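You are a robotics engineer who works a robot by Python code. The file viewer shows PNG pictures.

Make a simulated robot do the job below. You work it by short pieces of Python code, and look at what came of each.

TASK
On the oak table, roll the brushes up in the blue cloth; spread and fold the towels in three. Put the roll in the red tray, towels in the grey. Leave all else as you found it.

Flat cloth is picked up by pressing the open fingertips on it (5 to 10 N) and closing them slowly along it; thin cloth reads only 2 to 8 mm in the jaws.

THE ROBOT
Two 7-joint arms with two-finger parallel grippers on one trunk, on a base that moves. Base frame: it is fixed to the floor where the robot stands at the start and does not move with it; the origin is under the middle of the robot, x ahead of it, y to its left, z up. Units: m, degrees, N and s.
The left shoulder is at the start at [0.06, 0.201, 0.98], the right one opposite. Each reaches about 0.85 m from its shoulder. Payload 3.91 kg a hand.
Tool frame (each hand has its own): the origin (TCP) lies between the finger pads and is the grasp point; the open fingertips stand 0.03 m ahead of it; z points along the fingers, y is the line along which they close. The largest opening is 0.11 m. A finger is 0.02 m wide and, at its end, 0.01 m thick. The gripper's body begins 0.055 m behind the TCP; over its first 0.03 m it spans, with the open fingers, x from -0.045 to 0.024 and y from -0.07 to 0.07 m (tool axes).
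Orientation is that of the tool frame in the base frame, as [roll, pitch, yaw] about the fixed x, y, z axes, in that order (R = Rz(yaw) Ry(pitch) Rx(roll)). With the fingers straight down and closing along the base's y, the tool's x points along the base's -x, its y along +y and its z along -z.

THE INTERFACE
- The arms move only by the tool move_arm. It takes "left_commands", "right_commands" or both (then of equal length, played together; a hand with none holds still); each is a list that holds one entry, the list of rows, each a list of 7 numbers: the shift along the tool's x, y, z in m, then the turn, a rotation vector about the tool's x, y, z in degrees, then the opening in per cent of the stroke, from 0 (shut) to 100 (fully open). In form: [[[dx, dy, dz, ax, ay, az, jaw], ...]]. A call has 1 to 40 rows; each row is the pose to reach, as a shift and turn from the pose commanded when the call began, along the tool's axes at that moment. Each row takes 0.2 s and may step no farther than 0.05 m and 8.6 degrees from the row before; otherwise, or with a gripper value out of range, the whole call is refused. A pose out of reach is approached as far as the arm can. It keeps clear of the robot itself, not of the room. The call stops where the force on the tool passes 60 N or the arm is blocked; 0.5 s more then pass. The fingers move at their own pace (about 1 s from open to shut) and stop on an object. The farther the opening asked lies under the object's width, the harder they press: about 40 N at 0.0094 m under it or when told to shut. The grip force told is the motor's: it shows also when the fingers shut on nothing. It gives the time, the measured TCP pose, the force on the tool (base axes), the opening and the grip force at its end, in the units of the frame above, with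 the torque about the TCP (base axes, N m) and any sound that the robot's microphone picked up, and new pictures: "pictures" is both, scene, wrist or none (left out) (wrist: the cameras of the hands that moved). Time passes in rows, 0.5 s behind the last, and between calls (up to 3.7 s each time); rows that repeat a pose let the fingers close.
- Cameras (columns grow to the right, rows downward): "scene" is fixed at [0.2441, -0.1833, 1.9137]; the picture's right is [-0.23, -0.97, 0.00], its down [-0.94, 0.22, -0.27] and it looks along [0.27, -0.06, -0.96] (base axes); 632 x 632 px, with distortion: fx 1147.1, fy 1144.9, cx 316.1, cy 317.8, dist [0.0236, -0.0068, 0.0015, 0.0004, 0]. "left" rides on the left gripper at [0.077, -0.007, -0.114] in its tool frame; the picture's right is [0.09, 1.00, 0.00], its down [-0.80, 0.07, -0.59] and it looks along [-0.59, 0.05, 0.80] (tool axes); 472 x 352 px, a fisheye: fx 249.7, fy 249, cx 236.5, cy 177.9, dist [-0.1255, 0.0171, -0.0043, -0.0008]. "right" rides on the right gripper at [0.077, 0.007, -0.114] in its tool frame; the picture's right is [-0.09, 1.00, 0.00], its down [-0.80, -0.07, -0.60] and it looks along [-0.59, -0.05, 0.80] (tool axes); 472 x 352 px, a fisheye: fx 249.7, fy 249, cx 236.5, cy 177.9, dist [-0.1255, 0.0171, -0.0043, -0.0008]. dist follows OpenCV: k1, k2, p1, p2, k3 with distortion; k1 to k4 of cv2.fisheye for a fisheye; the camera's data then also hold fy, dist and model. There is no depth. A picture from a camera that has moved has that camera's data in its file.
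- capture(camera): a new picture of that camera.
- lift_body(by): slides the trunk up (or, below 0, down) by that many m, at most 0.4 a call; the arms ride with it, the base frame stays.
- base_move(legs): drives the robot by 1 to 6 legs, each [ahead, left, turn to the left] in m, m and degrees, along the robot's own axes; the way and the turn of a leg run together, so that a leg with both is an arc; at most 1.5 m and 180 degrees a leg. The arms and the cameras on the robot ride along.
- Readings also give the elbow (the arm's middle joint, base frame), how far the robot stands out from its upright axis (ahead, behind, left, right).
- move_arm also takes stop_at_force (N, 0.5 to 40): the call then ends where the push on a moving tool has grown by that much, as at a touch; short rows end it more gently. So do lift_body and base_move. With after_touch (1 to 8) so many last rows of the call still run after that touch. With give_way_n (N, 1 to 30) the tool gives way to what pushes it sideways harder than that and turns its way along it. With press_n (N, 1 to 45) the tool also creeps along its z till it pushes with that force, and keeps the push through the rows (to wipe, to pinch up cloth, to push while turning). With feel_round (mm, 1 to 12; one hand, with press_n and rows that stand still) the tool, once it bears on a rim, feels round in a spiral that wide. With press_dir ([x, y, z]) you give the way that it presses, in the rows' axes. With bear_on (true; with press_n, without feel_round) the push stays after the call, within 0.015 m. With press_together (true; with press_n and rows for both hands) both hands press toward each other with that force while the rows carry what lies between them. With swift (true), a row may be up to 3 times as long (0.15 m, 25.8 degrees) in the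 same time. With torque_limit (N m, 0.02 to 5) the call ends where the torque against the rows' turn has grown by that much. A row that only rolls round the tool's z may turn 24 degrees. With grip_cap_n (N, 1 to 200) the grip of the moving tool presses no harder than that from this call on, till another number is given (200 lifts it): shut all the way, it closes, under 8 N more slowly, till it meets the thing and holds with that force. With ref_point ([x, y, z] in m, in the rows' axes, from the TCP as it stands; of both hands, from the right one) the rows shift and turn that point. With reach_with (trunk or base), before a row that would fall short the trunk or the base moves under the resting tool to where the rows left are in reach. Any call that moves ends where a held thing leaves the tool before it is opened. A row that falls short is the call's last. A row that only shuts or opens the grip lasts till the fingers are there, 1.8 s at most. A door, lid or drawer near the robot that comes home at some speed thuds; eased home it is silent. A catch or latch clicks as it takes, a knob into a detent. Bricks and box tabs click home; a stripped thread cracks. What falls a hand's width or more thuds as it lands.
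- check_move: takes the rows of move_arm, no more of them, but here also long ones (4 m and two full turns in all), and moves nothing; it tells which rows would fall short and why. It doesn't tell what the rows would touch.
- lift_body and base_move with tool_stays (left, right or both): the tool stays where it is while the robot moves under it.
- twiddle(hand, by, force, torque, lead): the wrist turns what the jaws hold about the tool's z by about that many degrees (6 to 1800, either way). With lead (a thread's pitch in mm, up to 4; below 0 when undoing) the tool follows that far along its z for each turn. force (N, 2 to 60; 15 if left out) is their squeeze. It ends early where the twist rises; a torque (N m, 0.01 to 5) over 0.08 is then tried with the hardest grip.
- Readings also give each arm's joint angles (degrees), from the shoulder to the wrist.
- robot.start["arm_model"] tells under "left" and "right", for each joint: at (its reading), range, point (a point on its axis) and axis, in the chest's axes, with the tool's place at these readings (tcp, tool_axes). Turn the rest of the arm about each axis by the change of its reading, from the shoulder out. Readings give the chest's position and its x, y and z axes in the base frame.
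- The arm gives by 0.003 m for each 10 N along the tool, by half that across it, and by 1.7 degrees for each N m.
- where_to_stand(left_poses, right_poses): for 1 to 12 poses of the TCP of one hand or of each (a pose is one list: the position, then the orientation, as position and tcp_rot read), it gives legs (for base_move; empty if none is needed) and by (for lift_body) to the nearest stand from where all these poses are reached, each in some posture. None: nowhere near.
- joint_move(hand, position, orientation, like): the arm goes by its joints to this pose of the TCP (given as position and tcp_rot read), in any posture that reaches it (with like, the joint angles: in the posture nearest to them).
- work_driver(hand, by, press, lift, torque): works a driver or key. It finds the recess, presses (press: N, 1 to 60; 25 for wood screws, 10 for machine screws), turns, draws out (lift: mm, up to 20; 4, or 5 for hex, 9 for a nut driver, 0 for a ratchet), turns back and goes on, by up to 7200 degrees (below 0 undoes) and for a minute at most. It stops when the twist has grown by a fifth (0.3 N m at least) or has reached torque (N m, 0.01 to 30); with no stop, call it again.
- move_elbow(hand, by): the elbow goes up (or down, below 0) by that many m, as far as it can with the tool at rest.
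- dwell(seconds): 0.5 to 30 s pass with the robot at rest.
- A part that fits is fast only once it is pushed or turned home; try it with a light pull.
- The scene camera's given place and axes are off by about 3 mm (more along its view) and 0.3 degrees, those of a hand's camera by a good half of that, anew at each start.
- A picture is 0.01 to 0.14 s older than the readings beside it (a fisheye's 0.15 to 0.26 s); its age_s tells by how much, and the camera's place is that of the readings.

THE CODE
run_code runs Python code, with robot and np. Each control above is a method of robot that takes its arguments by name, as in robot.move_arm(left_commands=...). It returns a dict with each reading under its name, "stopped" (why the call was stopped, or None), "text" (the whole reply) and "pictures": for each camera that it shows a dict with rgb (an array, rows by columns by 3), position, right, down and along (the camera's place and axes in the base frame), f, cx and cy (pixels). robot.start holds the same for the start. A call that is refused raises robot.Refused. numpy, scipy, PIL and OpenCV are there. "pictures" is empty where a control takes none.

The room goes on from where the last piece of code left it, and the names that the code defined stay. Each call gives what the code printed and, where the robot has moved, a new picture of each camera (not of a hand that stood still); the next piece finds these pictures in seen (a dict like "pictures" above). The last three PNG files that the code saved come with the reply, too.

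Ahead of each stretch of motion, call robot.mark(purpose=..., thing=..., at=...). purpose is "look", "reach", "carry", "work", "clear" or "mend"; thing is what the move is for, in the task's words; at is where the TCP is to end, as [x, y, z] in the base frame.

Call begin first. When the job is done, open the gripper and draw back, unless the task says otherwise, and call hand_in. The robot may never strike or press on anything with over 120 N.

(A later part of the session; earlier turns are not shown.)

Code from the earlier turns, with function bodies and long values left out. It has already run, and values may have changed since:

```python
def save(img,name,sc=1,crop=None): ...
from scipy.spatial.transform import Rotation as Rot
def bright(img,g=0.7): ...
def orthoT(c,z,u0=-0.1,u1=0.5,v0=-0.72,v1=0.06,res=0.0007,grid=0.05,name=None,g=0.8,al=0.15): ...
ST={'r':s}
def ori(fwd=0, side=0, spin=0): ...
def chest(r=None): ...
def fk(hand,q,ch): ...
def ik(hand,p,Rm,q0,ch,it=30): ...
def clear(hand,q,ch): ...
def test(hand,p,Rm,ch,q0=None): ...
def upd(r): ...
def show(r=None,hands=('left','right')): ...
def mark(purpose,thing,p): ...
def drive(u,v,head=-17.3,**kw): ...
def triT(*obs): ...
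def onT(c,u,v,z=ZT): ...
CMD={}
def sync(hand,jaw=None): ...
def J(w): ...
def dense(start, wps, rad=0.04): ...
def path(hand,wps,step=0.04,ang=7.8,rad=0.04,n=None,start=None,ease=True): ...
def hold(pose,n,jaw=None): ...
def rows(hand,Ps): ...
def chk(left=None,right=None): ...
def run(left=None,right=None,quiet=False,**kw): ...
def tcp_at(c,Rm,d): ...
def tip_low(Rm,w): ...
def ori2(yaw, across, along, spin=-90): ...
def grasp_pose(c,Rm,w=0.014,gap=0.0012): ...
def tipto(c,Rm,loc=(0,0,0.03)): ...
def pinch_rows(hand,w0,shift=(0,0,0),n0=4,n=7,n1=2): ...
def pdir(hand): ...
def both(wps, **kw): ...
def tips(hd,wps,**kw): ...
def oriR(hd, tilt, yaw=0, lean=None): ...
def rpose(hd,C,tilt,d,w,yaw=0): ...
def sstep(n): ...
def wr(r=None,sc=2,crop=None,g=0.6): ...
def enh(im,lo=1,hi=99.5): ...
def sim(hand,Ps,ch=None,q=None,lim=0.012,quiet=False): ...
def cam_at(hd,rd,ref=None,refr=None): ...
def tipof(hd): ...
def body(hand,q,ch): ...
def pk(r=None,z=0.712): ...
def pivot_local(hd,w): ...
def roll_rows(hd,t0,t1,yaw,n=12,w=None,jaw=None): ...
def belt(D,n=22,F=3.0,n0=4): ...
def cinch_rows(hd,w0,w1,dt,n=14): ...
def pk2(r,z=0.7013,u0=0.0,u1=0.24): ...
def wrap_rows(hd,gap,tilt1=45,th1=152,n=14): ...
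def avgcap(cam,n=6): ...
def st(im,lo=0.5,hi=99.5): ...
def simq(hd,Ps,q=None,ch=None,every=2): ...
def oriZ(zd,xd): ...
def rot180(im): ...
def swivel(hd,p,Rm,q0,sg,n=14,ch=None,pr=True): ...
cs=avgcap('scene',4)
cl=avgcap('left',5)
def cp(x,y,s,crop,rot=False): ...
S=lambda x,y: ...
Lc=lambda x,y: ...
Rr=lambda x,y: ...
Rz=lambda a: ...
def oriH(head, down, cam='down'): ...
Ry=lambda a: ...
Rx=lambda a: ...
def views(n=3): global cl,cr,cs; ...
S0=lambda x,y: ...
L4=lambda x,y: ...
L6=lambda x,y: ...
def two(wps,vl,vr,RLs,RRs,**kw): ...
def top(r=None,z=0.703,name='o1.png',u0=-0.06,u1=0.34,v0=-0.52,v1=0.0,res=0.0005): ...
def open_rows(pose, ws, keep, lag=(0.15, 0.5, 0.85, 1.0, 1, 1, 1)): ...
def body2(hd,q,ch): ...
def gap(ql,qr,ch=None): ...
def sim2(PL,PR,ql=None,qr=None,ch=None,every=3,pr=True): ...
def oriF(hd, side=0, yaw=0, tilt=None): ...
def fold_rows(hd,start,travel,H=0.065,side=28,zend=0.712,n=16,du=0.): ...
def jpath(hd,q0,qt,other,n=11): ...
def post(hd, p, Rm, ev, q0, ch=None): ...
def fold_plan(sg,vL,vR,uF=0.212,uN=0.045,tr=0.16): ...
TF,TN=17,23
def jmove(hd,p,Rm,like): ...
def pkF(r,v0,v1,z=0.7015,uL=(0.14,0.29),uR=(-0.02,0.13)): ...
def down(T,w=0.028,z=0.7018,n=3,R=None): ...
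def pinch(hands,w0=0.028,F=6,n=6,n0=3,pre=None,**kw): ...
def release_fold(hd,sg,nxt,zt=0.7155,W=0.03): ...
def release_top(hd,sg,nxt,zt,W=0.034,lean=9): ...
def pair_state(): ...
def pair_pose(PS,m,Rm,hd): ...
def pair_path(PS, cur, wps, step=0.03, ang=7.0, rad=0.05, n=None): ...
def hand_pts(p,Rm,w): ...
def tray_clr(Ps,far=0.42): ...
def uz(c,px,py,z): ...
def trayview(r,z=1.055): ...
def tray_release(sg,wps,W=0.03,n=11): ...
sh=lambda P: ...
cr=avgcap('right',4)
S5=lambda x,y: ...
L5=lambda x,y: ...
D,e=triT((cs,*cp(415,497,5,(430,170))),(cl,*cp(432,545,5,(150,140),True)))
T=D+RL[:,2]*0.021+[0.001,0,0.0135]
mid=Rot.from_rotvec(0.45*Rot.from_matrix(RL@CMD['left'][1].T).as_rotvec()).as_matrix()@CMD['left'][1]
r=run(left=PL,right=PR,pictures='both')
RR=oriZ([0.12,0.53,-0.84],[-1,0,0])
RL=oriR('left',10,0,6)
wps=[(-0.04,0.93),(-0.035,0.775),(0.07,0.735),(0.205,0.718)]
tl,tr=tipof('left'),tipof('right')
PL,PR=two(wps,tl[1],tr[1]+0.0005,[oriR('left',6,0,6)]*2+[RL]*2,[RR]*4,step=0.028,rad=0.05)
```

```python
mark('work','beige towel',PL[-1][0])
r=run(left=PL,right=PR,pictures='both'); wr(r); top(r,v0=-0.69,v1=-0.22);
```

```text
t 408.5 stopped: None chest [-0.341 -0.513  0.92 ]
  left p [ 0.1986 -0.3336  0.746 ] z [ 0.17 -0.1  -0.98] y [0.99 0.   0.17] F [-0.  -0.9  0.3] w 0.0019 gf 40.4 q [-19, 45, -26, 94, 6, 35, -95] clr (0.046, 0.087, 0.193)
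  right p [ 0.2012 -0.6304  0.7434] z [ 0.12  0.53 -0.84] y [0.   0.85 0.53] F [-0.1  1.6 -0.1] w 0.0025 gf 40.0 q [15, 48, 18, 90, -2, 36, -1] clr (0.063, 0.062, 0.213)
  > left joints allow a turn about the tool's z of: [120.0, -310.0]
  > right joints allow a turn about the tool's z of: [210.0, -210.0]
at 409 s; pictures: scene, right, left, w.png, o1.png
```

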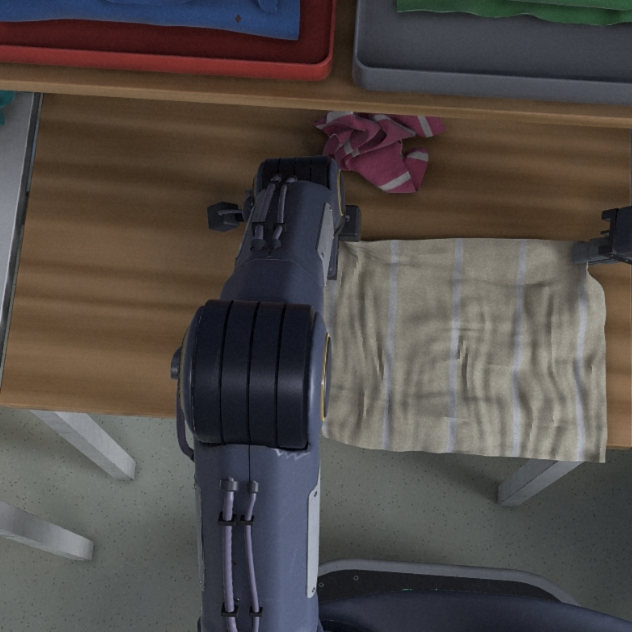

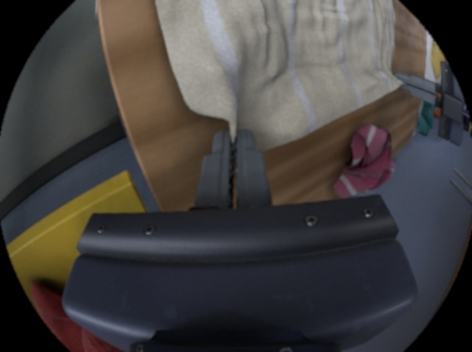

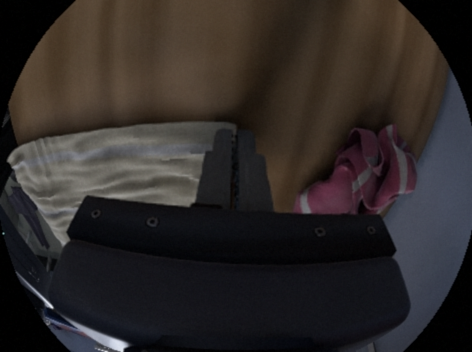

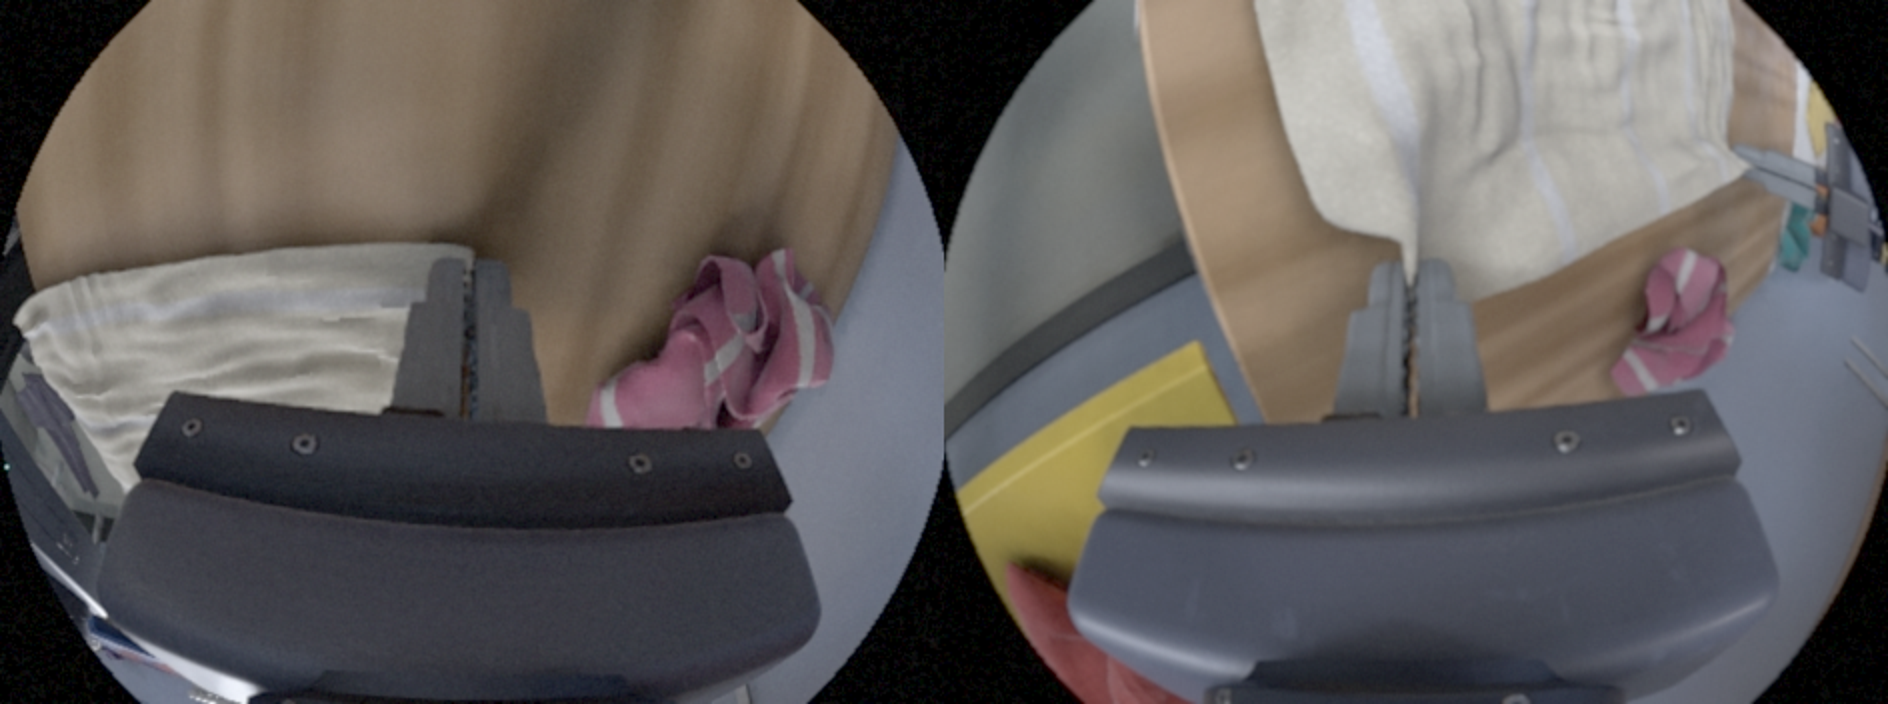

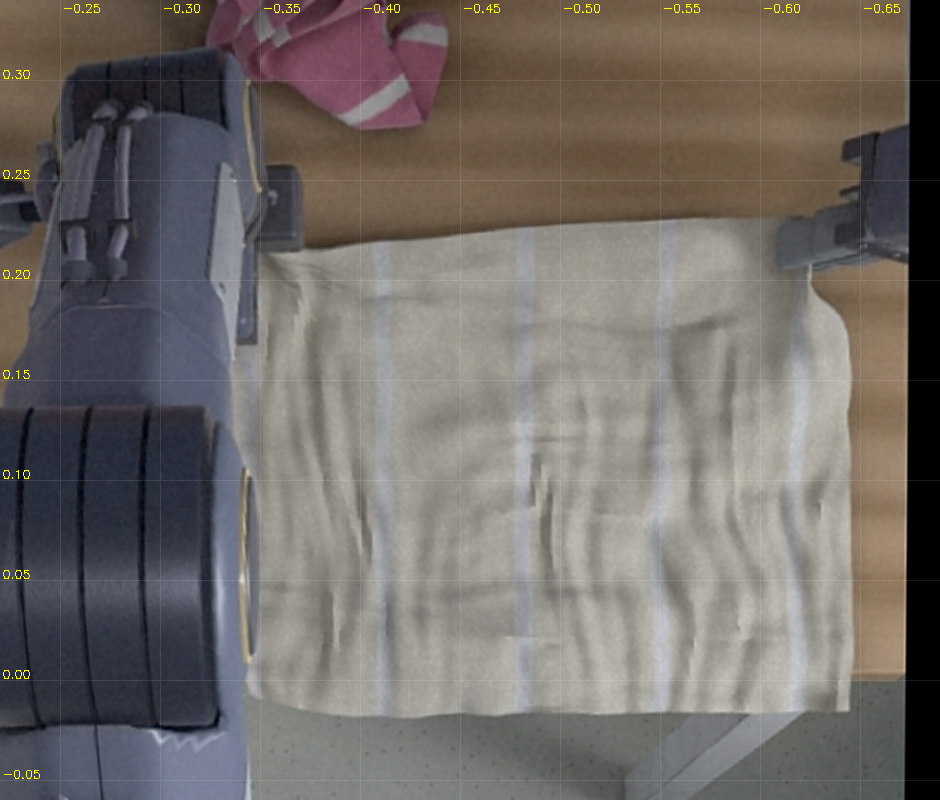

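```python
tl,tr=tipof('left'),tipof('right'); RL=oriR('left',14,0,2); RR=ori(16,3,0)
pl=tipto([tl[0]+0.029,tl[1],0],RL); pl[2]=0.7045-tip_low(RL,0.002)
pr=tipto([tr[0]+0.028,tr[1]-0.001,0],RR); pr[2]=0.7022-tip_low(RR,0.002)
PL=path('left',[(pl,RL,0.)],n=6); PR=path('right',[(pr,RR,0.)],n=6)
ws=(0.014,0.028,0.034,0.034)
PL+=open_rows(PL[-1],ws,[-1,0,0]); B=open_rows(PR[-1],ws,[0,1,0])
for b in B: b[0][2]=pr[2]
PR+=B
a=PL[-1]; loc=np.array([0,-0.022,0.03]); nf=a[0]+a[1]@loc; R2=oriR('left',22,0,2); R3=oriR('left',28,0,2)
PL+=path('left',[(nf+[0.024,0,0.001]-R2@loc,R2,None),(nf+[0.024,0,0.028]-R3@loc,R3,None)],start=a,n=6,rad=0.008)
b=PR[-1]; PR+=path('right',[(b[0]+[0,-0.004,0.004],RR,None),(b[0]+[0,-0.03,0.004],RR,None),(b[0]+[-0.03,-0.03,0.035],ori(22,0,0),None)],start=b,n=6,rad=0.006)
sim2(PL,PR,every=4); chk(left=PL,right=PR)
r=run(left=PL[:6],right=PR[:6],pictures='none',quiet=True)
mark('clear','beige towel',PL[-1][0])
r=run(left=PL[6:],right=PR[6:],pictures='both'); wr(r); top(r,v0=-0.69,v1=-0.22);
```

```text
0 L [-19, 46, -26, 93, 6, 34, -95] (0.045, 0.084, 0.189) R [12, 48, 15, 90, -4, 35, 2] (0.059, 0.064, 0.209) gap 0.22 err 0.0001
4 L [-21, 49, -28, 91, 5, 31, -92] (0.044, 0.073, 0.171) R [-17, 50, -10, 90, -20, 29, 25] (0.051, 0.076, 0.198) gap 0.171 err 0.0001
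8 L [-21, 51, -28, 87, 5, 33, -92] (0.033, 0.076, 0.156) R [-17, 50, -12, 91, -21, 29, 25] (0.052, 0.08, 0.197) gap 0.181 err 0.0001
12 L [-21, 50, -28, 89, 5, 24, -93] (0.039, 0.07, 0.146) R [-15, 45, -13, 94, -22, 27, 23] (0.055, 0.091, 0.206) gap 0.214 err 0.0
15 L [-23, 46, -29, 94, 5, 17, -92] (0.045, 0.086, 0.157) R [-24, 41, -20, 103, -27, 21, 30] (0.067, 0.111, 0.234) gap 0.211 err 0.0001
 => min gap 0.167 min clr [0.031 0.064 0.146] err 0.0001
 sim left 16 rows; min clr shelf/table/wall [0.031 0.07  0.146] at [ 9 12 12] err 0.0001 q [-23, 46, -29, 94, 5, 17, -92]
 sim right 16 rows; min clr shelf/table/wall [0.049 0.064 0.197] at [10  0  5] err 0.0001 q [-24, 41, -20, 103, -27, 21, 30]
 check: every row is in reach
t 412.8 stopped: None chest [-0.341 -0.513  0.921]
  left p [ 0.2574 -0.3347  0.7708] z [ 0.47 -0.04 -0.88] y [0.88 0.   0.47] F [ 0.4 -0.4  0.1] w 0.0339 gf 0.1 q [-23, 46, -29, 94, 6, 17, -94] clr (0.045, 0.087, 0.158)
  right p [ 0.1953 -0.6636  0.7695] z [ 0.38 -0.   -0.93] y [-0.  1. -0.] F [0.3 0.7 0. ] w 0.0344 gf 0.0 q [-24, 40, -20, 103, -28, 21, 31] clr (0.067, 0.112, 0.235)
  > left joints allow a turn about the tool's z of: [130.0, -310.0]
  > right joints allow a turn about the tool's z of: [220.0, -230.0]
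at 413 s; pictures: scene, right, left, w.png, o1.png
```

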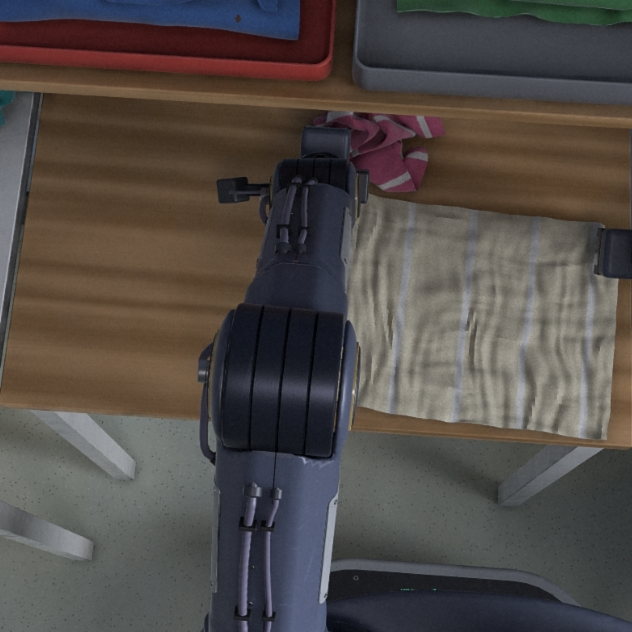

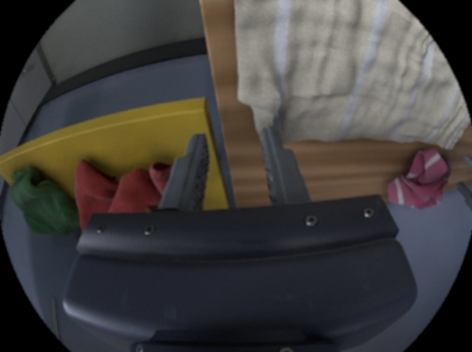

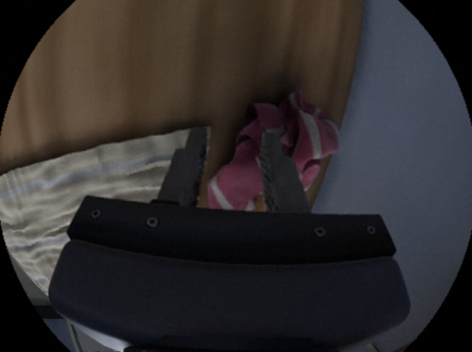

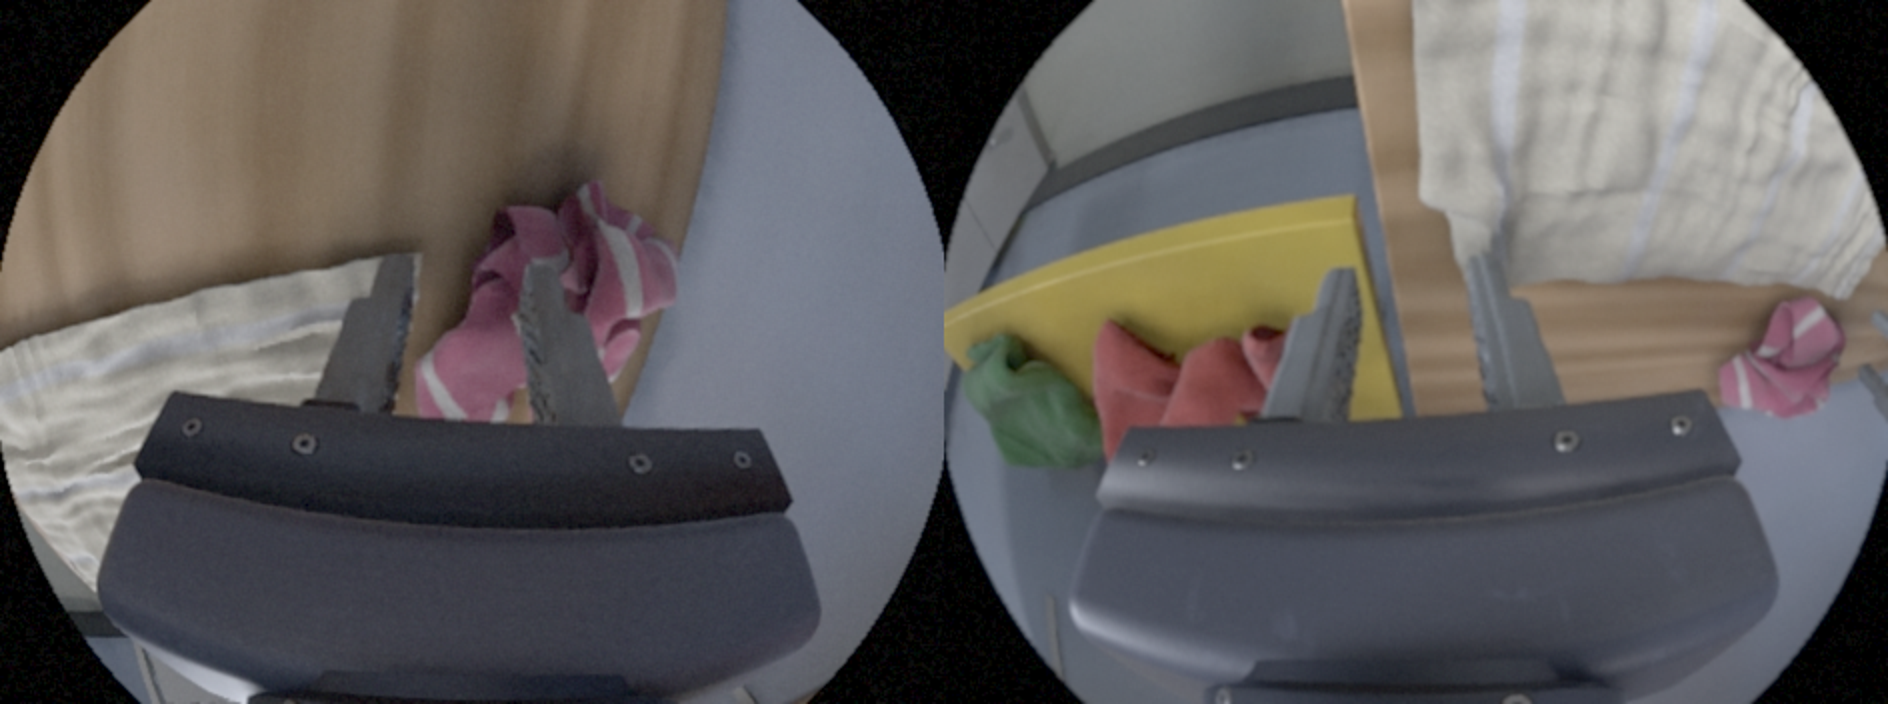

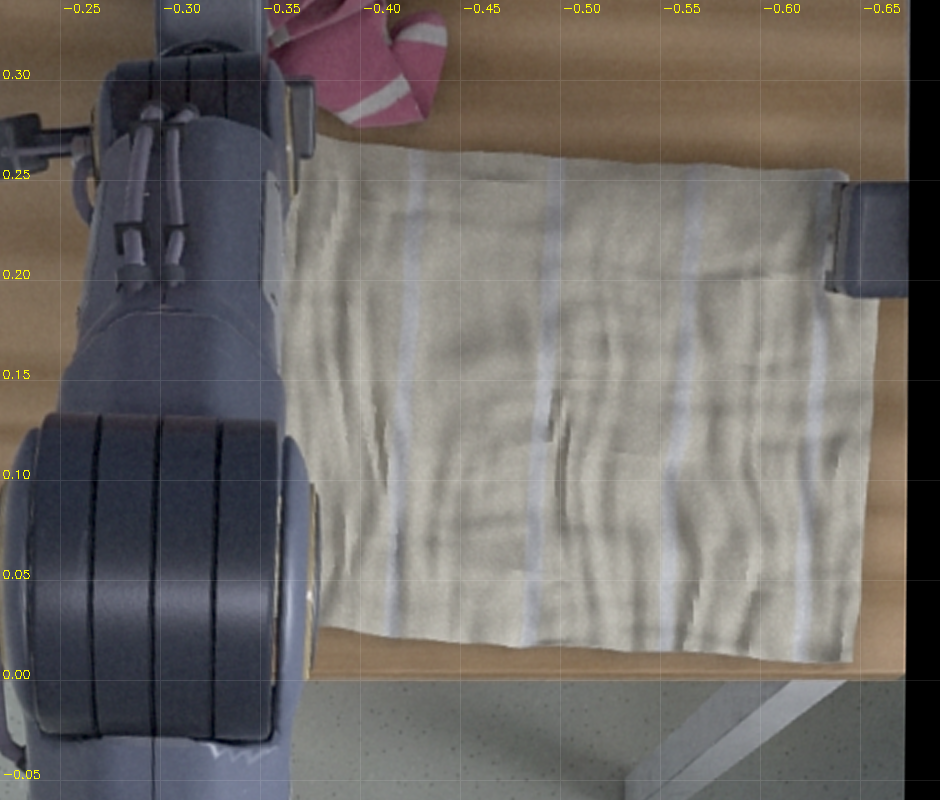

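```python
views(3)
a=orthoT(cl,0.7015,u0=-0.02,u1=0.32,v0=-0.50,v1=-0.28,res=0.0004,grid=0.02,g=0.5,al=0.08)
b=orthoT(cr,0.7015,u0=-0.02,u1=0.32,v0=-0.70,v1=-0.48,res=0.0004,grid=0.02,g=0.8,al=0.08)
save(np.hstack([a,b]),'o1.png')
YW=-3.5
def oriF(hd,side=0,yaw=None,tilt=None):
    t=(TF if hd=='left' else TN) if tilt is None else tilt
    return Rz(YW if yaw is None else yaw)@Rx(side)@Ry(t)@ori(0,0,180 if hd=='left' else 0)
def fold_rows(hd,start,travel,H=0.058,side=28,zend=0.714,n=15):
    p,R0_,j=start; t0=p+R0_[:,2]*0.03; out=[]; sg=np.sign(travel); ev=Rz(YW)@[0,1.,0]; eu=Rz(YW)@[1.,0,0]
    for t in sstep(n):
        a=np.pi*t; tip=t0+ev*travel*(1-np.cos(a))/2+[0,0,H*np.sin(a)+(zend-t0[2])*t]
        Rk=Rot.from_rotvec(eu*np.radians(-sg*side*np.clip((t-0.15)/0.85,0,1))).as_matrix()@R0_; out.append([tipto(tip,Rk),Rk,j])
    return out
TF,TN=18,24
PL=tips('left',[([0.25,-0.335,0.75],Rz(-35)@oriR('left',24,0,0),J(0.028)),([0.232,-0.342,0.724],oriF('left'))],rad=0.02,n=14)
PR=tips('right',[([0.11,-0.55,0.76],ori(24,0,0),J(0.028)),([0.064,-0.36,0.745],oriF('right')),([0.062,-0.335,0.726],oriF('right'))],rad=0.03,n=14)
ql,qr=sim2(PL,PR,every=3)
sL=[tipto([0.232,-0.342,0.704],oriF('left')),oriF('left'),0.]; sR=[tipto([0.062,-0.335,0.704],oriF('right')),oriF('right'),0.]
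A,B=fold_rows('left',sL,-0.166),fold_rows('right',sR,-0.166); ql,qr=sim2(A,B,ql,qr,every=4)
sL=[tipto([0.205,-0.642,0.704],oriF('left')),oriF('left'),0.]; sR=[tipto([0.042,-0.632,0.704],oriF('right')),oriF('right'),0.]
ql,qr=sim2(path('left',[sL],start=A[-1],n=7)+fold_rows('left',sL,0.166),path('right',[sR],start=B[-1],n=7)+fold_rows('right',sR,0.166),ql,qr,every=4)
```

```text
0 L [-21, 45, -26, 94, 4, 17, -98] (0.043, 0.087, 0.156) R [-27, 40, -21, 105, -29, 20, 34] (0.074, 0.113, 0.245) gap 0.205 err 0.0
3 L [-7, 41, -12, 92, -1, 25, -120] (0.034, 0.095, 0.159) R [-46, 40, -29, 114, -29, 18, 48] (0.123, 0.123, 0.304) gap 0.162 err 0.0
6 L [-4, 41, -7, 91, -9, 30, -136] (0.03, 0.093, 0.165) R [-61, 46, -31, 113, -26, 20, 60] (0.161, 0.124, 0.343) gap 0.109 err 0.0
9 L [-7, 42, -7, 92, -19, 30, -147] (0.036, 0.09, 0.155) R [-69, 54, -28, 104, -21, 28, 68] (0.181, 0.118, 0.362) gap 0.072 err 0.0
12 L [-10, 43, -8, 94, -29, 29, -156] (0.045, 0.091, 0.159) R [-73, 63, -25, 92, -17, 34, 74] (0.201, 0.099, 0.377) gap 0.022 err 0.0
13 L [-10, 43, -9, 94, -30, 29, -157] (0.046, 0.091, 0.16) R [-73, 65, -24, 90, -17, 34, 74] (0.203, 0.094, 0.377) gap 0.017 err 0.0002
 => min gap 0.017 min clr [0.03  0.087 0.155] err 0.0002
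0 L [-10, 45, -9, 94, -30, 27, -156] (0.056, 0.078, 0.16) R [-73, 67, -24, 90, -17, 32, 75] (0.207, 0.079, 0.377) gap 0.014 err 0.0
4 L [-22, 44, -13, 92, -33, 36, -148] (0.022, 0.117, 0.164) R [-72, 54, -26, 102, -18, 26, 73] (0.199, 0.118, 0.38) gap 0.035 err 0.0
8 L [-37, 52, -17, 85, -36, 46, -137] (0.023, 0.11, 0.17) R [-66, 43, -29, 120, -21, 8, 69] (0.203, 0.111, 0.386) gap 0.04 err 0.0
12 L [-44, 65, -19, 76, -38, 54, -130] (0.059, 0.059, 0.175) R [-52, 42, -27, 131, -25, -16, 65] (0.225, 0.061, 0.39) gap 0.034 err 0.0
14 L [-44, 69, -20, 74, -39, 55, -129] (0.075, 0.04, 0.175) R [-48, 45, -26, 133, -26, -23, 64] (0.235, 0.042, 0.391) gap 0.026 err 0.0001
 => min gap 0.014 min clr [0.018 0.04  0.16 ] err 0.0001
0 L [-44, 68, -19, 74, -37, 54, -129] (0.073, 0.043, 0.176) R [-49, 45, -28, 133, -27, -21, 63] (0.234, 0.046, 0.391) gap 0.029 err 0.0
4 L [-42, 67, -10, 72, -30, 45, -127] (0.069, 0.066, 0.185) R [-58, 45, -42, 135, -27, -8, 56] (0.232, 0.069, 0.396) gap 0.042 err 0.0
8 L [-41, 65, -7, 72, -28, 43, -128] (0.056, 0.092, 0.187) R [-62, 42, -47, 135, -28, -1, 55] (0.225, 0.093, 0.397) gap 0.05 err 0.0
12 L [-32, 53, -3, 83, -26, 36, -135] (0.032, 0.119, 0.182) R [-75, 43, -45, 125, -24, 21, 59] (0.211, 0.121, 0.393) gap 0.046 err 0.0
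16 L [-14, 45, 5, 93, -22, 27, -148] (0.041, 0.1, 0.176) R [-79, 56, -38, 109, -19, 38, 62] (0.206, 0.101, 0.388) gap 0.043 err 0.0
20 L [5, 49, 16, 96, -18, 20, -162] (0.074, 0.046, 0.172) R [-79, 69, -35, 98, -17, 47, 65] (0.217, 0.047, 0.385) gap 0.039 err 0.0
21 L [6, 49, 17, 96, -17, 19, -162] (0.078, 0.04, 0.172) R [-79, 70, -34, 97, -17, 47, 65] (0.219, 0.041, 0.385) gap 0.037 err 0.0001
 => min gap 0.029 min clr [0.031 0.04  0.172] err 0.0001
at 413 s; pictures: o1.png
```

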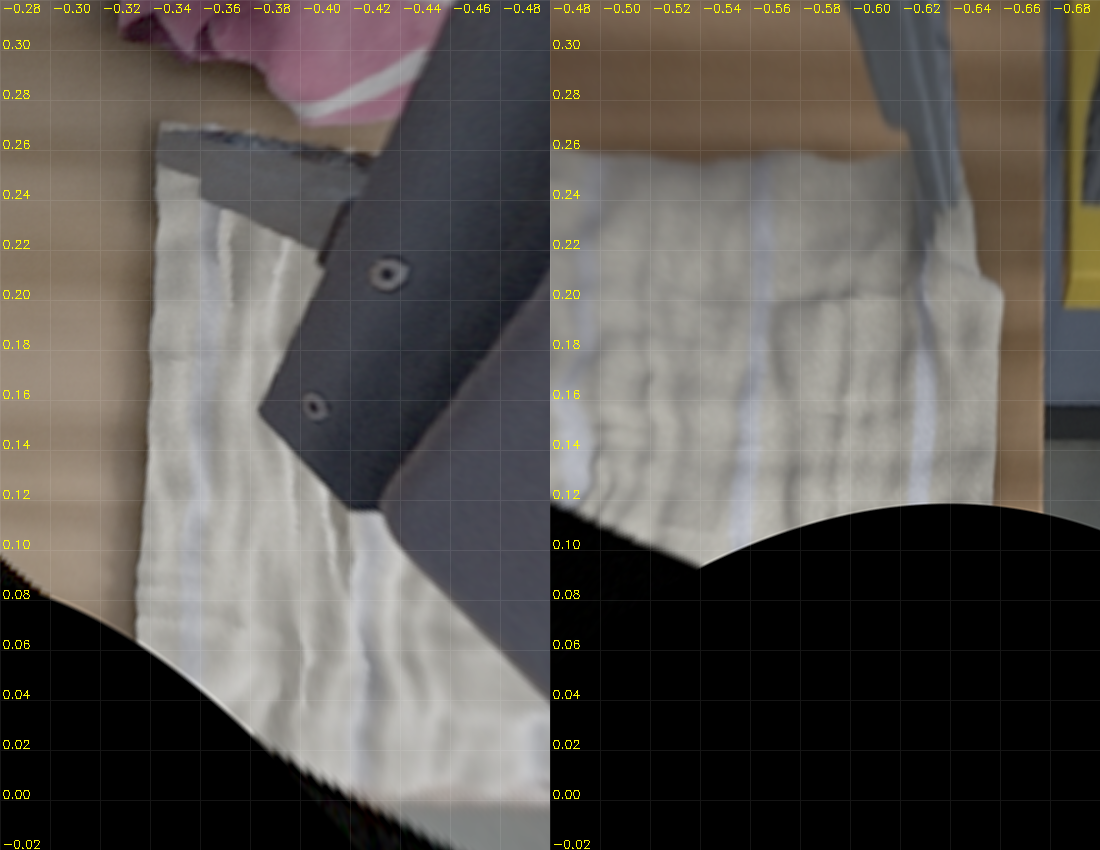

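```python
ch=chest(); q0=np.array(ST['r']['right_joint angles'],float); qL=np.array(ST['r']['left_joint angles'],float)
hR=[tipto([0.062,-0.348,0.765],oriF('right')),oriF('right'),J(0.028)]
qt,e=ik('right',hR[0],hR[1],[-33,66,28,92,-78,56,103],ch,it=80); print(qt.round(),e,fk('right',qt,ch)[2][3].round(2))
jpath('right',q0,qt,qL,n=9)
PL=tips('left',[([0.25,-0.342,0.75],Rz(-35)@oriR('left',24,0,0),J(0.028)),([0.232,-0.3525,0.724],oriF('left'))],rad=0.02,n=14)
PR=tips('right',[([0.062,-0.3445,0.726],oriF('right'),J(0.028))],n=14,start=hR)
ql,qr=sim2(PL,PR,qL,qt,every=4)
sL=[tipto([0.232,-0.3525,0.704],oriF('left')),oriF('left'),0.]; sR=[tipto([0.062,-0.3445,0.704],oriF('right')),oriF('right'),0.]
A,B=fold_rows('left',sL,-0.166),fold_rows('right',sR,-0.166); ql,qr=sim2(A,B,ql,qr,every=7)
sL=[tipto([0.205,-0.642,0.704],oriF('left')),oriF('left'),0.]; sR=[tipto([0.042,-0.632,0.704],oriF('right')),oriF('right'),0.]
ql,qr=sim2(path('left',[sL],start=A[-1],n=7)+fold_rows('left',sL,0.166),path('right',[sR],start=B[-1],n=7)+fold_rows('right',sR,0.166),ql,qr,every=7)
```

```text
[-35.  60.  31.  92. -72.  63. 105.] 3.702842394353279e-05 [-0.04 -0.61  1.14]
0.0 [ 0.205 -0.663  0.743] [ 0.38 -0.   -0.93] (0.067, 0.112, 0.235) 0.211
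0.1 [ 0.19  -0.613  0.735] [ 0.33  0.   -0.95] (0.068, 0.107, 0.243) 0.162
0.2 [ 0.173 -0.567  0.73 ] [ 0.29 -0.   -0.96] (0.073, 0.104, 0.256) 0.116
0.4 [ 0.154 -0.526  0.729] [ 0.27 -0.02 -0.96] (0.083, 0.102, 0.272) 0.074
0.5 [ 0.136 -0.487  0.73 ] [ 0.27 -0.04 -0.96] (0.098, 0.102, 0.29) 0.038
0.6 [ 0.118 -0.45   0.734] [ 0.29 -0.05 -0.96] (0.116, 0.105, 0.311) 0.013
0.8 [ 0.099 -0.415  0.742] [ 0.32 -0.05 -0.95] (0.139, 0.11, 0.334) 0.017
0.9 [ 0.081 -0.381  0.752] [ 0.36 -0.05 -0.93] (0.165, 0.12, 0.356) 0.007
1.0 [ 0.062 -0.348  0.765] [ 0.41 -0.02 -0.91] (0.193, 0.133, 0.377) 0.011
0 L [-21, 45, -26, 94, 4, 17, -97] (0.043, 0.087, 0.156) R [-35, 61, 31, 92, -72, 63, 105] (0.193, 0.131, 0.377) gap 0.014 err 0.0
4 L [-6, 41, -10, 92, -4, 27, -125] (0.032, 0.094, 0.162) R [-35, 62, 30, 92, -73, 62, 106] (0.196, 0.119, 0.377) gap 0.039 err 0.0
8 L [-7, 42, -7, 92, -15, 30, -142] (0.033, 0.09, 0.157) R [-36, 63, 29, 92, -74, 61, 107] (0.195, 0.107, 0.377) gap 0.041 err 0.0
12 L [-11, 44, -9, 94, -29, 29, -155] (0.045, 0.091, 0.159) R [-36, 65, 28, 92, -75, 60, 108] (0.192, 0.095, 0.377) gap 0.036 err 0.0
13 L [-12, 44, -9, 94, -30, 29, -156] (0.046, 0.091, 0.16) R [-36, 65, 28, 92, -75, 60, 108] (0.191, 0.094, 0.377) gap 0.036 err 0.0
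 => min gap 0.014 min clr [0.03  0.087 0.155] err 0.0
0 L [-12, 46, -10, 94, -30, 27, -155] (0.056, 0.078, 0.16) R [-36, 66, 27, 92, -77, 59, 110] (0.188, 0.079, 0.377) gap 0.042 err 0.0
7 L [-35, 50, -17, 87, -35, 44, -139] (0.02, 0.116, 0.168) R [-21, 44, 30, 117, -84, 42, 117] (0.201, 0.117, 0.384) gap 0.029 err 0.0
14 L [-45, 70, -20, 73, -38, 56, -129] (0.075, 0.04, 0.175) R [5, 46, 31, 133, -136, 31, 152] (0.211, 0.042, 0.391) gap 0.039 err 0.0
 => min gap 0.029 min clr [0.018 0.04  0.16 ] err 0.0
0 L [-45, 69, -19, 72, -37, 55, -129] (0.073, 0.043, 0.176) R [3, 44, 28, 134, -132, 30, 149] (0.215, 0.046, 0.391) gap 0.039 err 0.0
7 L [-41, 67, -8, 72, -28, 42, -127] (0.066, 0.078, 0.187) R [-11, 34, 10, 136, -103, 33, 117] (0.227, 0.08, 0.397) gap 0.041 err 0.0
14 L [-24, 48, 0, 89, -24, 32, -141] (0.032, 0.116, 0.179) R [-31, 41, 18, 118, -69, 58, 98] (0.204, 0.117, 0.39) gap 0.037 err 0.0
21 L [6, 49, 17, 96, -17, 19, -163] (0.078, 0.04, 0.172) R [-42, 64, 15, 97, -66, 73, 97] (0.212, 0.041, 0.385) gap 0.046 err 0.0002
 => min gap 0.037 min clr [0.031 0.04  0.172] err 0.0002
at 413 s; pictures: none, as the robot has not moved
```

```python
mark('reach','beige towel',PL[-1][0])
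PL=tips('left',[([0.25,-0.342,0.748],Rz(-35)@oriR('left',24,0,0),J(0.028)),([0.233,-0.3525,0.724],oriF('left'))],rad=0.02)
sim('left',PL); r=run(left=PL,pictures='none',quiet=True)
qL=np.array(ST['r']['left_joint angles'],float)
hR=[tipto([0.060,-0.346,0.755],oriF('right')),oriF('right'),J(0.028)]
qt,e=ik('right',hR[0],hR[1],[-33,66,28,92,-78,56,103],ch,it=80); jpath('right',q0,qt,qL,n=7)
assert min(gap(qL,q0+(qt-q0)*a) for a in np.linspace(0,1,20))>0.012
r=jmove('right',hR[0],hR[1],qt)
PR=tips('right',[([0.061,-0.3445,0.726],oriF('right'),J(0.028))],n=3)
r=run(right=PR,pictures='both'); r['pictures']['left']=robot.capture(camera='left')['pictures']['left']; wr(r); pkF(r,-0.44,-0.28); top(r,v0=-0.69,v1=-0.22);
```

```text
sim left 14 rows; min clr shelf/table/wall [0.031 0.087 0.154] at [6 0 9] err 0.0 q [-12, 44, -9, 94, -30, 29, -156]
0.0 [ 0.205 -0.663  0.742] [ 0.38 -0.   -0.93] (0.067, 0.112, 0.235) 0.162
0.2 [ 0.184 -0.597  0.731] [ 0.31  0.   -0.95] (0.07, 0.104, 0.247) 0.098
0.3 [ 0.16  -0.539  0.726] [ 0.27 -0.02 -0.96] (0.082, 0.099, 0.267) 0.042
0.5 [ 0.135 -0.487  0.725] [ 0.27 -0.04 -0.96] (0.1, 0.097, 0.291) 0.004
0.7 [ 0.11  -0.438  0.73 ] [ 0.29 -0.06 -0.95] (0.127, 0.099, 0.32) 0.023
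0.8 [ 0.085 -0.391  0.74 ] [ 0.34 -0.05 -0.94] (0.159, 0.107, 0.351) 0.01
1.0 [ 0.06  -0.346  0.755] [ 0.41 -0.02 -0.91] (0.197, 0.122, 0.379) 0.017
Traceback (most recent call last):
  File "code137", line 7, in <module>
    assert min(gap(qL,q0+(qt-q0)*a) for a in np.linspace(0,1,20))>0.012
           ^^^^^^^^^^^^^^^^^^^^^^^^^^^^^^^^^^^^^^^^^^^^^^^^^^^^^^^^^^^^
AssertionError
at 416 s; pictures: scene, left
```

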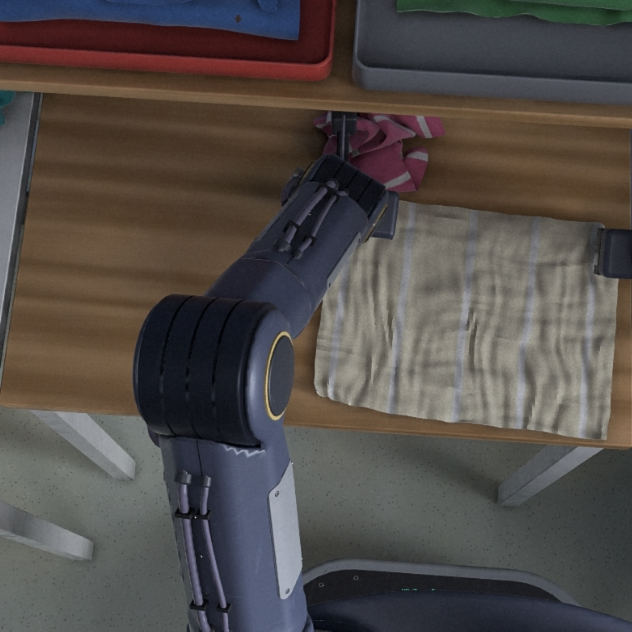

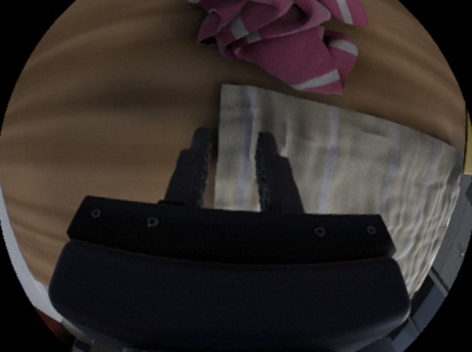

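```python
hR=[tipto([0.05,-0.52,0.775],oriF('right')),oriF('right'),J(0.028)]
qt,e=post('right',hR[0],hR[1],-0.72,[-15,45,28,118,-90,40,110]); print(qt.round()); jpath('right',q0,qt,qL,n=6)
PR=tips('right',[([0.052,-0.37,0.74],oriF('right'),J(0.028)),([0.061,-0.3445,0.724],oriF('right'),J(0.028))],start=hR,rad=0.02)
sim2([CMD['left']],PR,qL,qt,every=2)
assert min(gap(qL,q0+(qt-q0)*a) for a in np.linspace(0,1,20))>0.02
r=jmove('right',hR[0],hR[1],qt)
PR=tips('right',[([0.052,-0.37,0.74],oriF('right'),J(0.028)),([0.061,-0.3445,0.724],oriF('right'),J(0.028))],rad=0.02); chk(right=PR)
r=run(right=PR,pictures='both'); r['pictures']['left']=robot.capture(camera='left')['pictures']['left']; wr(r); pkF(r,-0.44,-0.28)
```

```text
[-28.  35.  16. 122. -70.  44. 101.]
0.0 [ 0.205 -0.663  0.742] [ 0.38 -0.   -0.93] (0.067, 0.112, 0.235) 0.162
0.2 [ 0.166 -0.621  0.739] [ 0.32  0.01 -0.95] (0.084, 0.112, 0.267) 0.127
0.4 [ 0.13  -0.588  0.741] [ 0.28 -0.   -0.96] (0.105, 0.115, 0.299) 0.098
0.6 [ 0.098 -0.562  0.748] [ 0.29 -0.02 -0.96] (0.133, 0.122, 0.331) 0.08
0.8 [ 0.071 -0.54   0.759] [ 0.33 -0.03 -0.94] (0.166, 0.131, 0.361) 0.078
1.0 [ 0.05  -0.52   0.775] [ 0.41 -0.02 -0.91] (0.204, 0.143, 0.389) 0.097
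0 L [-12, 44, -9, 94, -30, 29, -155] (0.046, 0.091, 0.16) R [-30, 38, 17, 119, -70, 45, 103] (0.204, 0.138, 0.389) gap 0.088 err 0.0
2 L [-12, 44, -9, 94, -30, 29, -155] (0.046, 0.091, 0.16) R [-38, 50, 18, 107, -69, 50, 107] (0.206, 0.12, 0.388) gap 0.058 err 0.0
4 L [-12, 44, -9, 94, -30, 29, -155] (0.046, 0.091, 0.16) R [-42, 60, 18, 95, -67, 53, 106] (0.205, 0.098, 0.382) gap 0.037 err 0.0
5 L [-12, 44, -9, 94, -30, 29, -155] (0.046, 0.091, 0.16) R [-43, 62, 18, 92, -67, 53, 106] (0.203, 0.092, 0.378) gap 0.038 err 0.0
 => min gap 0.037 min clr [0.046 0.091 0.16 ] err 0.0
t 418.1 stopped: None chest [-0.341 -0.513  0.921]
  right p [ 0.0379 -0.5193  0.8029] z [ 0.41 -0.03 -0.91] y [ 0.06  1.   -0.  ] F [ 0.2  1.  -0.1] w 0.0344 gf 0.1 q [-28, 35, 17, 122, -70, 45, 101] clr (0.205, 0.144, 0.39)
 sim right 6 rows; min clr shelf/table/wall [0.203 0.092 0.378] at [5 5 5] err 0.0 q [-42, 63, 19, 92, -68, 53, 106]
 check: every row is in reach
t 419.7 stopped: None chest [-0.341 -0.512  0.921]
  right p [ 0.0482 -0.3434  0.7508] z [ 0.41 -0.02 -0.91] y [ 0.06  1.   -0.  ] F [0.3 0.9 0.3] w 0.0284 gf 0.1 q [-43, 62, 18, 92, -68, 53, 106] clr (0.206, 0.092, 0.381)
  > right joints allow a turn about the tool's z of: [140.0, -280.0]
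at 420 s; pictures: scene, right, w.png, o2.png
```

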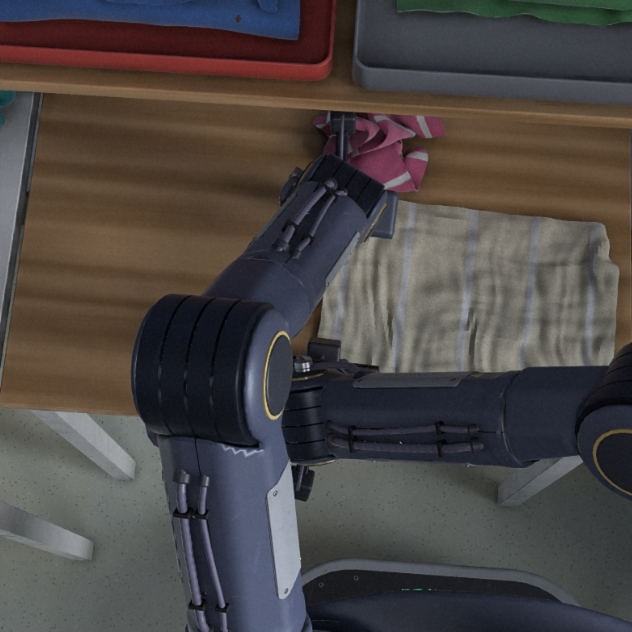

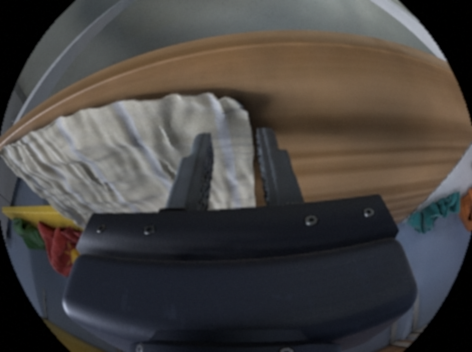

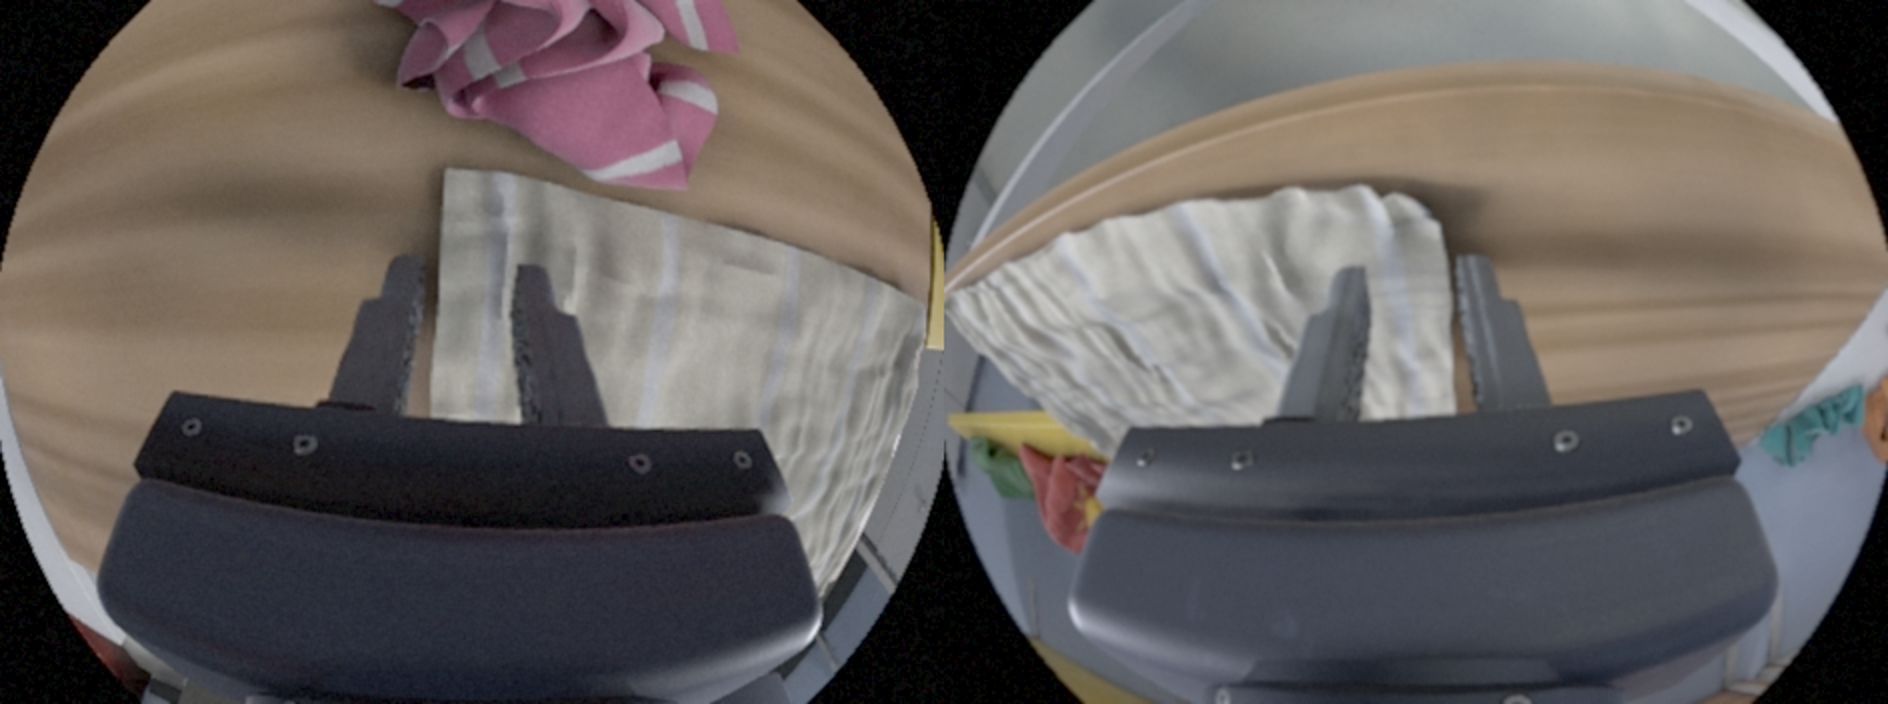

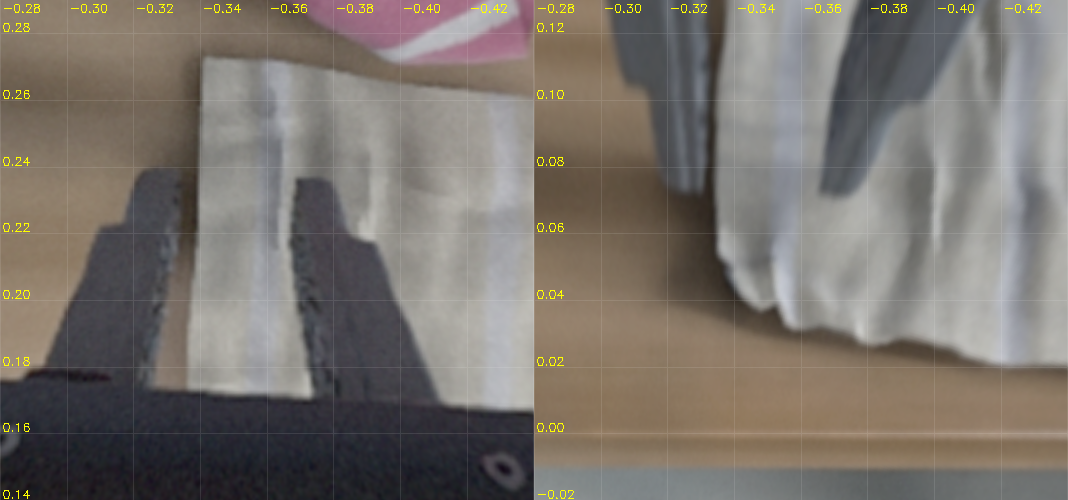

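```python
TF=19
Rs={hd:oriF(hd,side=-1) for hd in ('left','right')}
r=pinch(['left','right'],w0=0.030,F=7,n=7,pre=down({'left':(0.237,-0.3512),'right':(0.071,-0.346)},w=0.030,z=0.7012,R=Rs),pictures='both'); wr(r,4,(130,50,350,220)); top(r,v0=-0.69,v1=-0.22);
```

```text
t 426.0 stopped: None chest [-0.342 -0.513  0.921]
  left p [ 0.23   -0.3509  0.7324] z [ 0.32 -0.04 -0.95] y [-0.06 -1.    0.02] F [-1.1 -0.5  7.4] w 0.0021 gf 36.8 q [-10, 46, -8, 94, -31, 25, -155] clr (0.058, 0.07, 0.157)
  right p [ 0.0607 -0.3443  0.7325] z [ 0.41 -0.04 -0.91] y [ 0.06  1.   -0.01] F [0.4 1.1 5. ] w 0.0022 gf 32.1 q [-42, 65, 17, 90, -69, 52, 106] clr (0.201, 0.072, 0.368)
  > left joints allow a turn about the tool's z of: [40.0, -230.0]
  > right joints allow a turn about the tool's z of: [140.0, -280.0]
at 426 s; pictures: scene, right, left, w.png, o1.png
```

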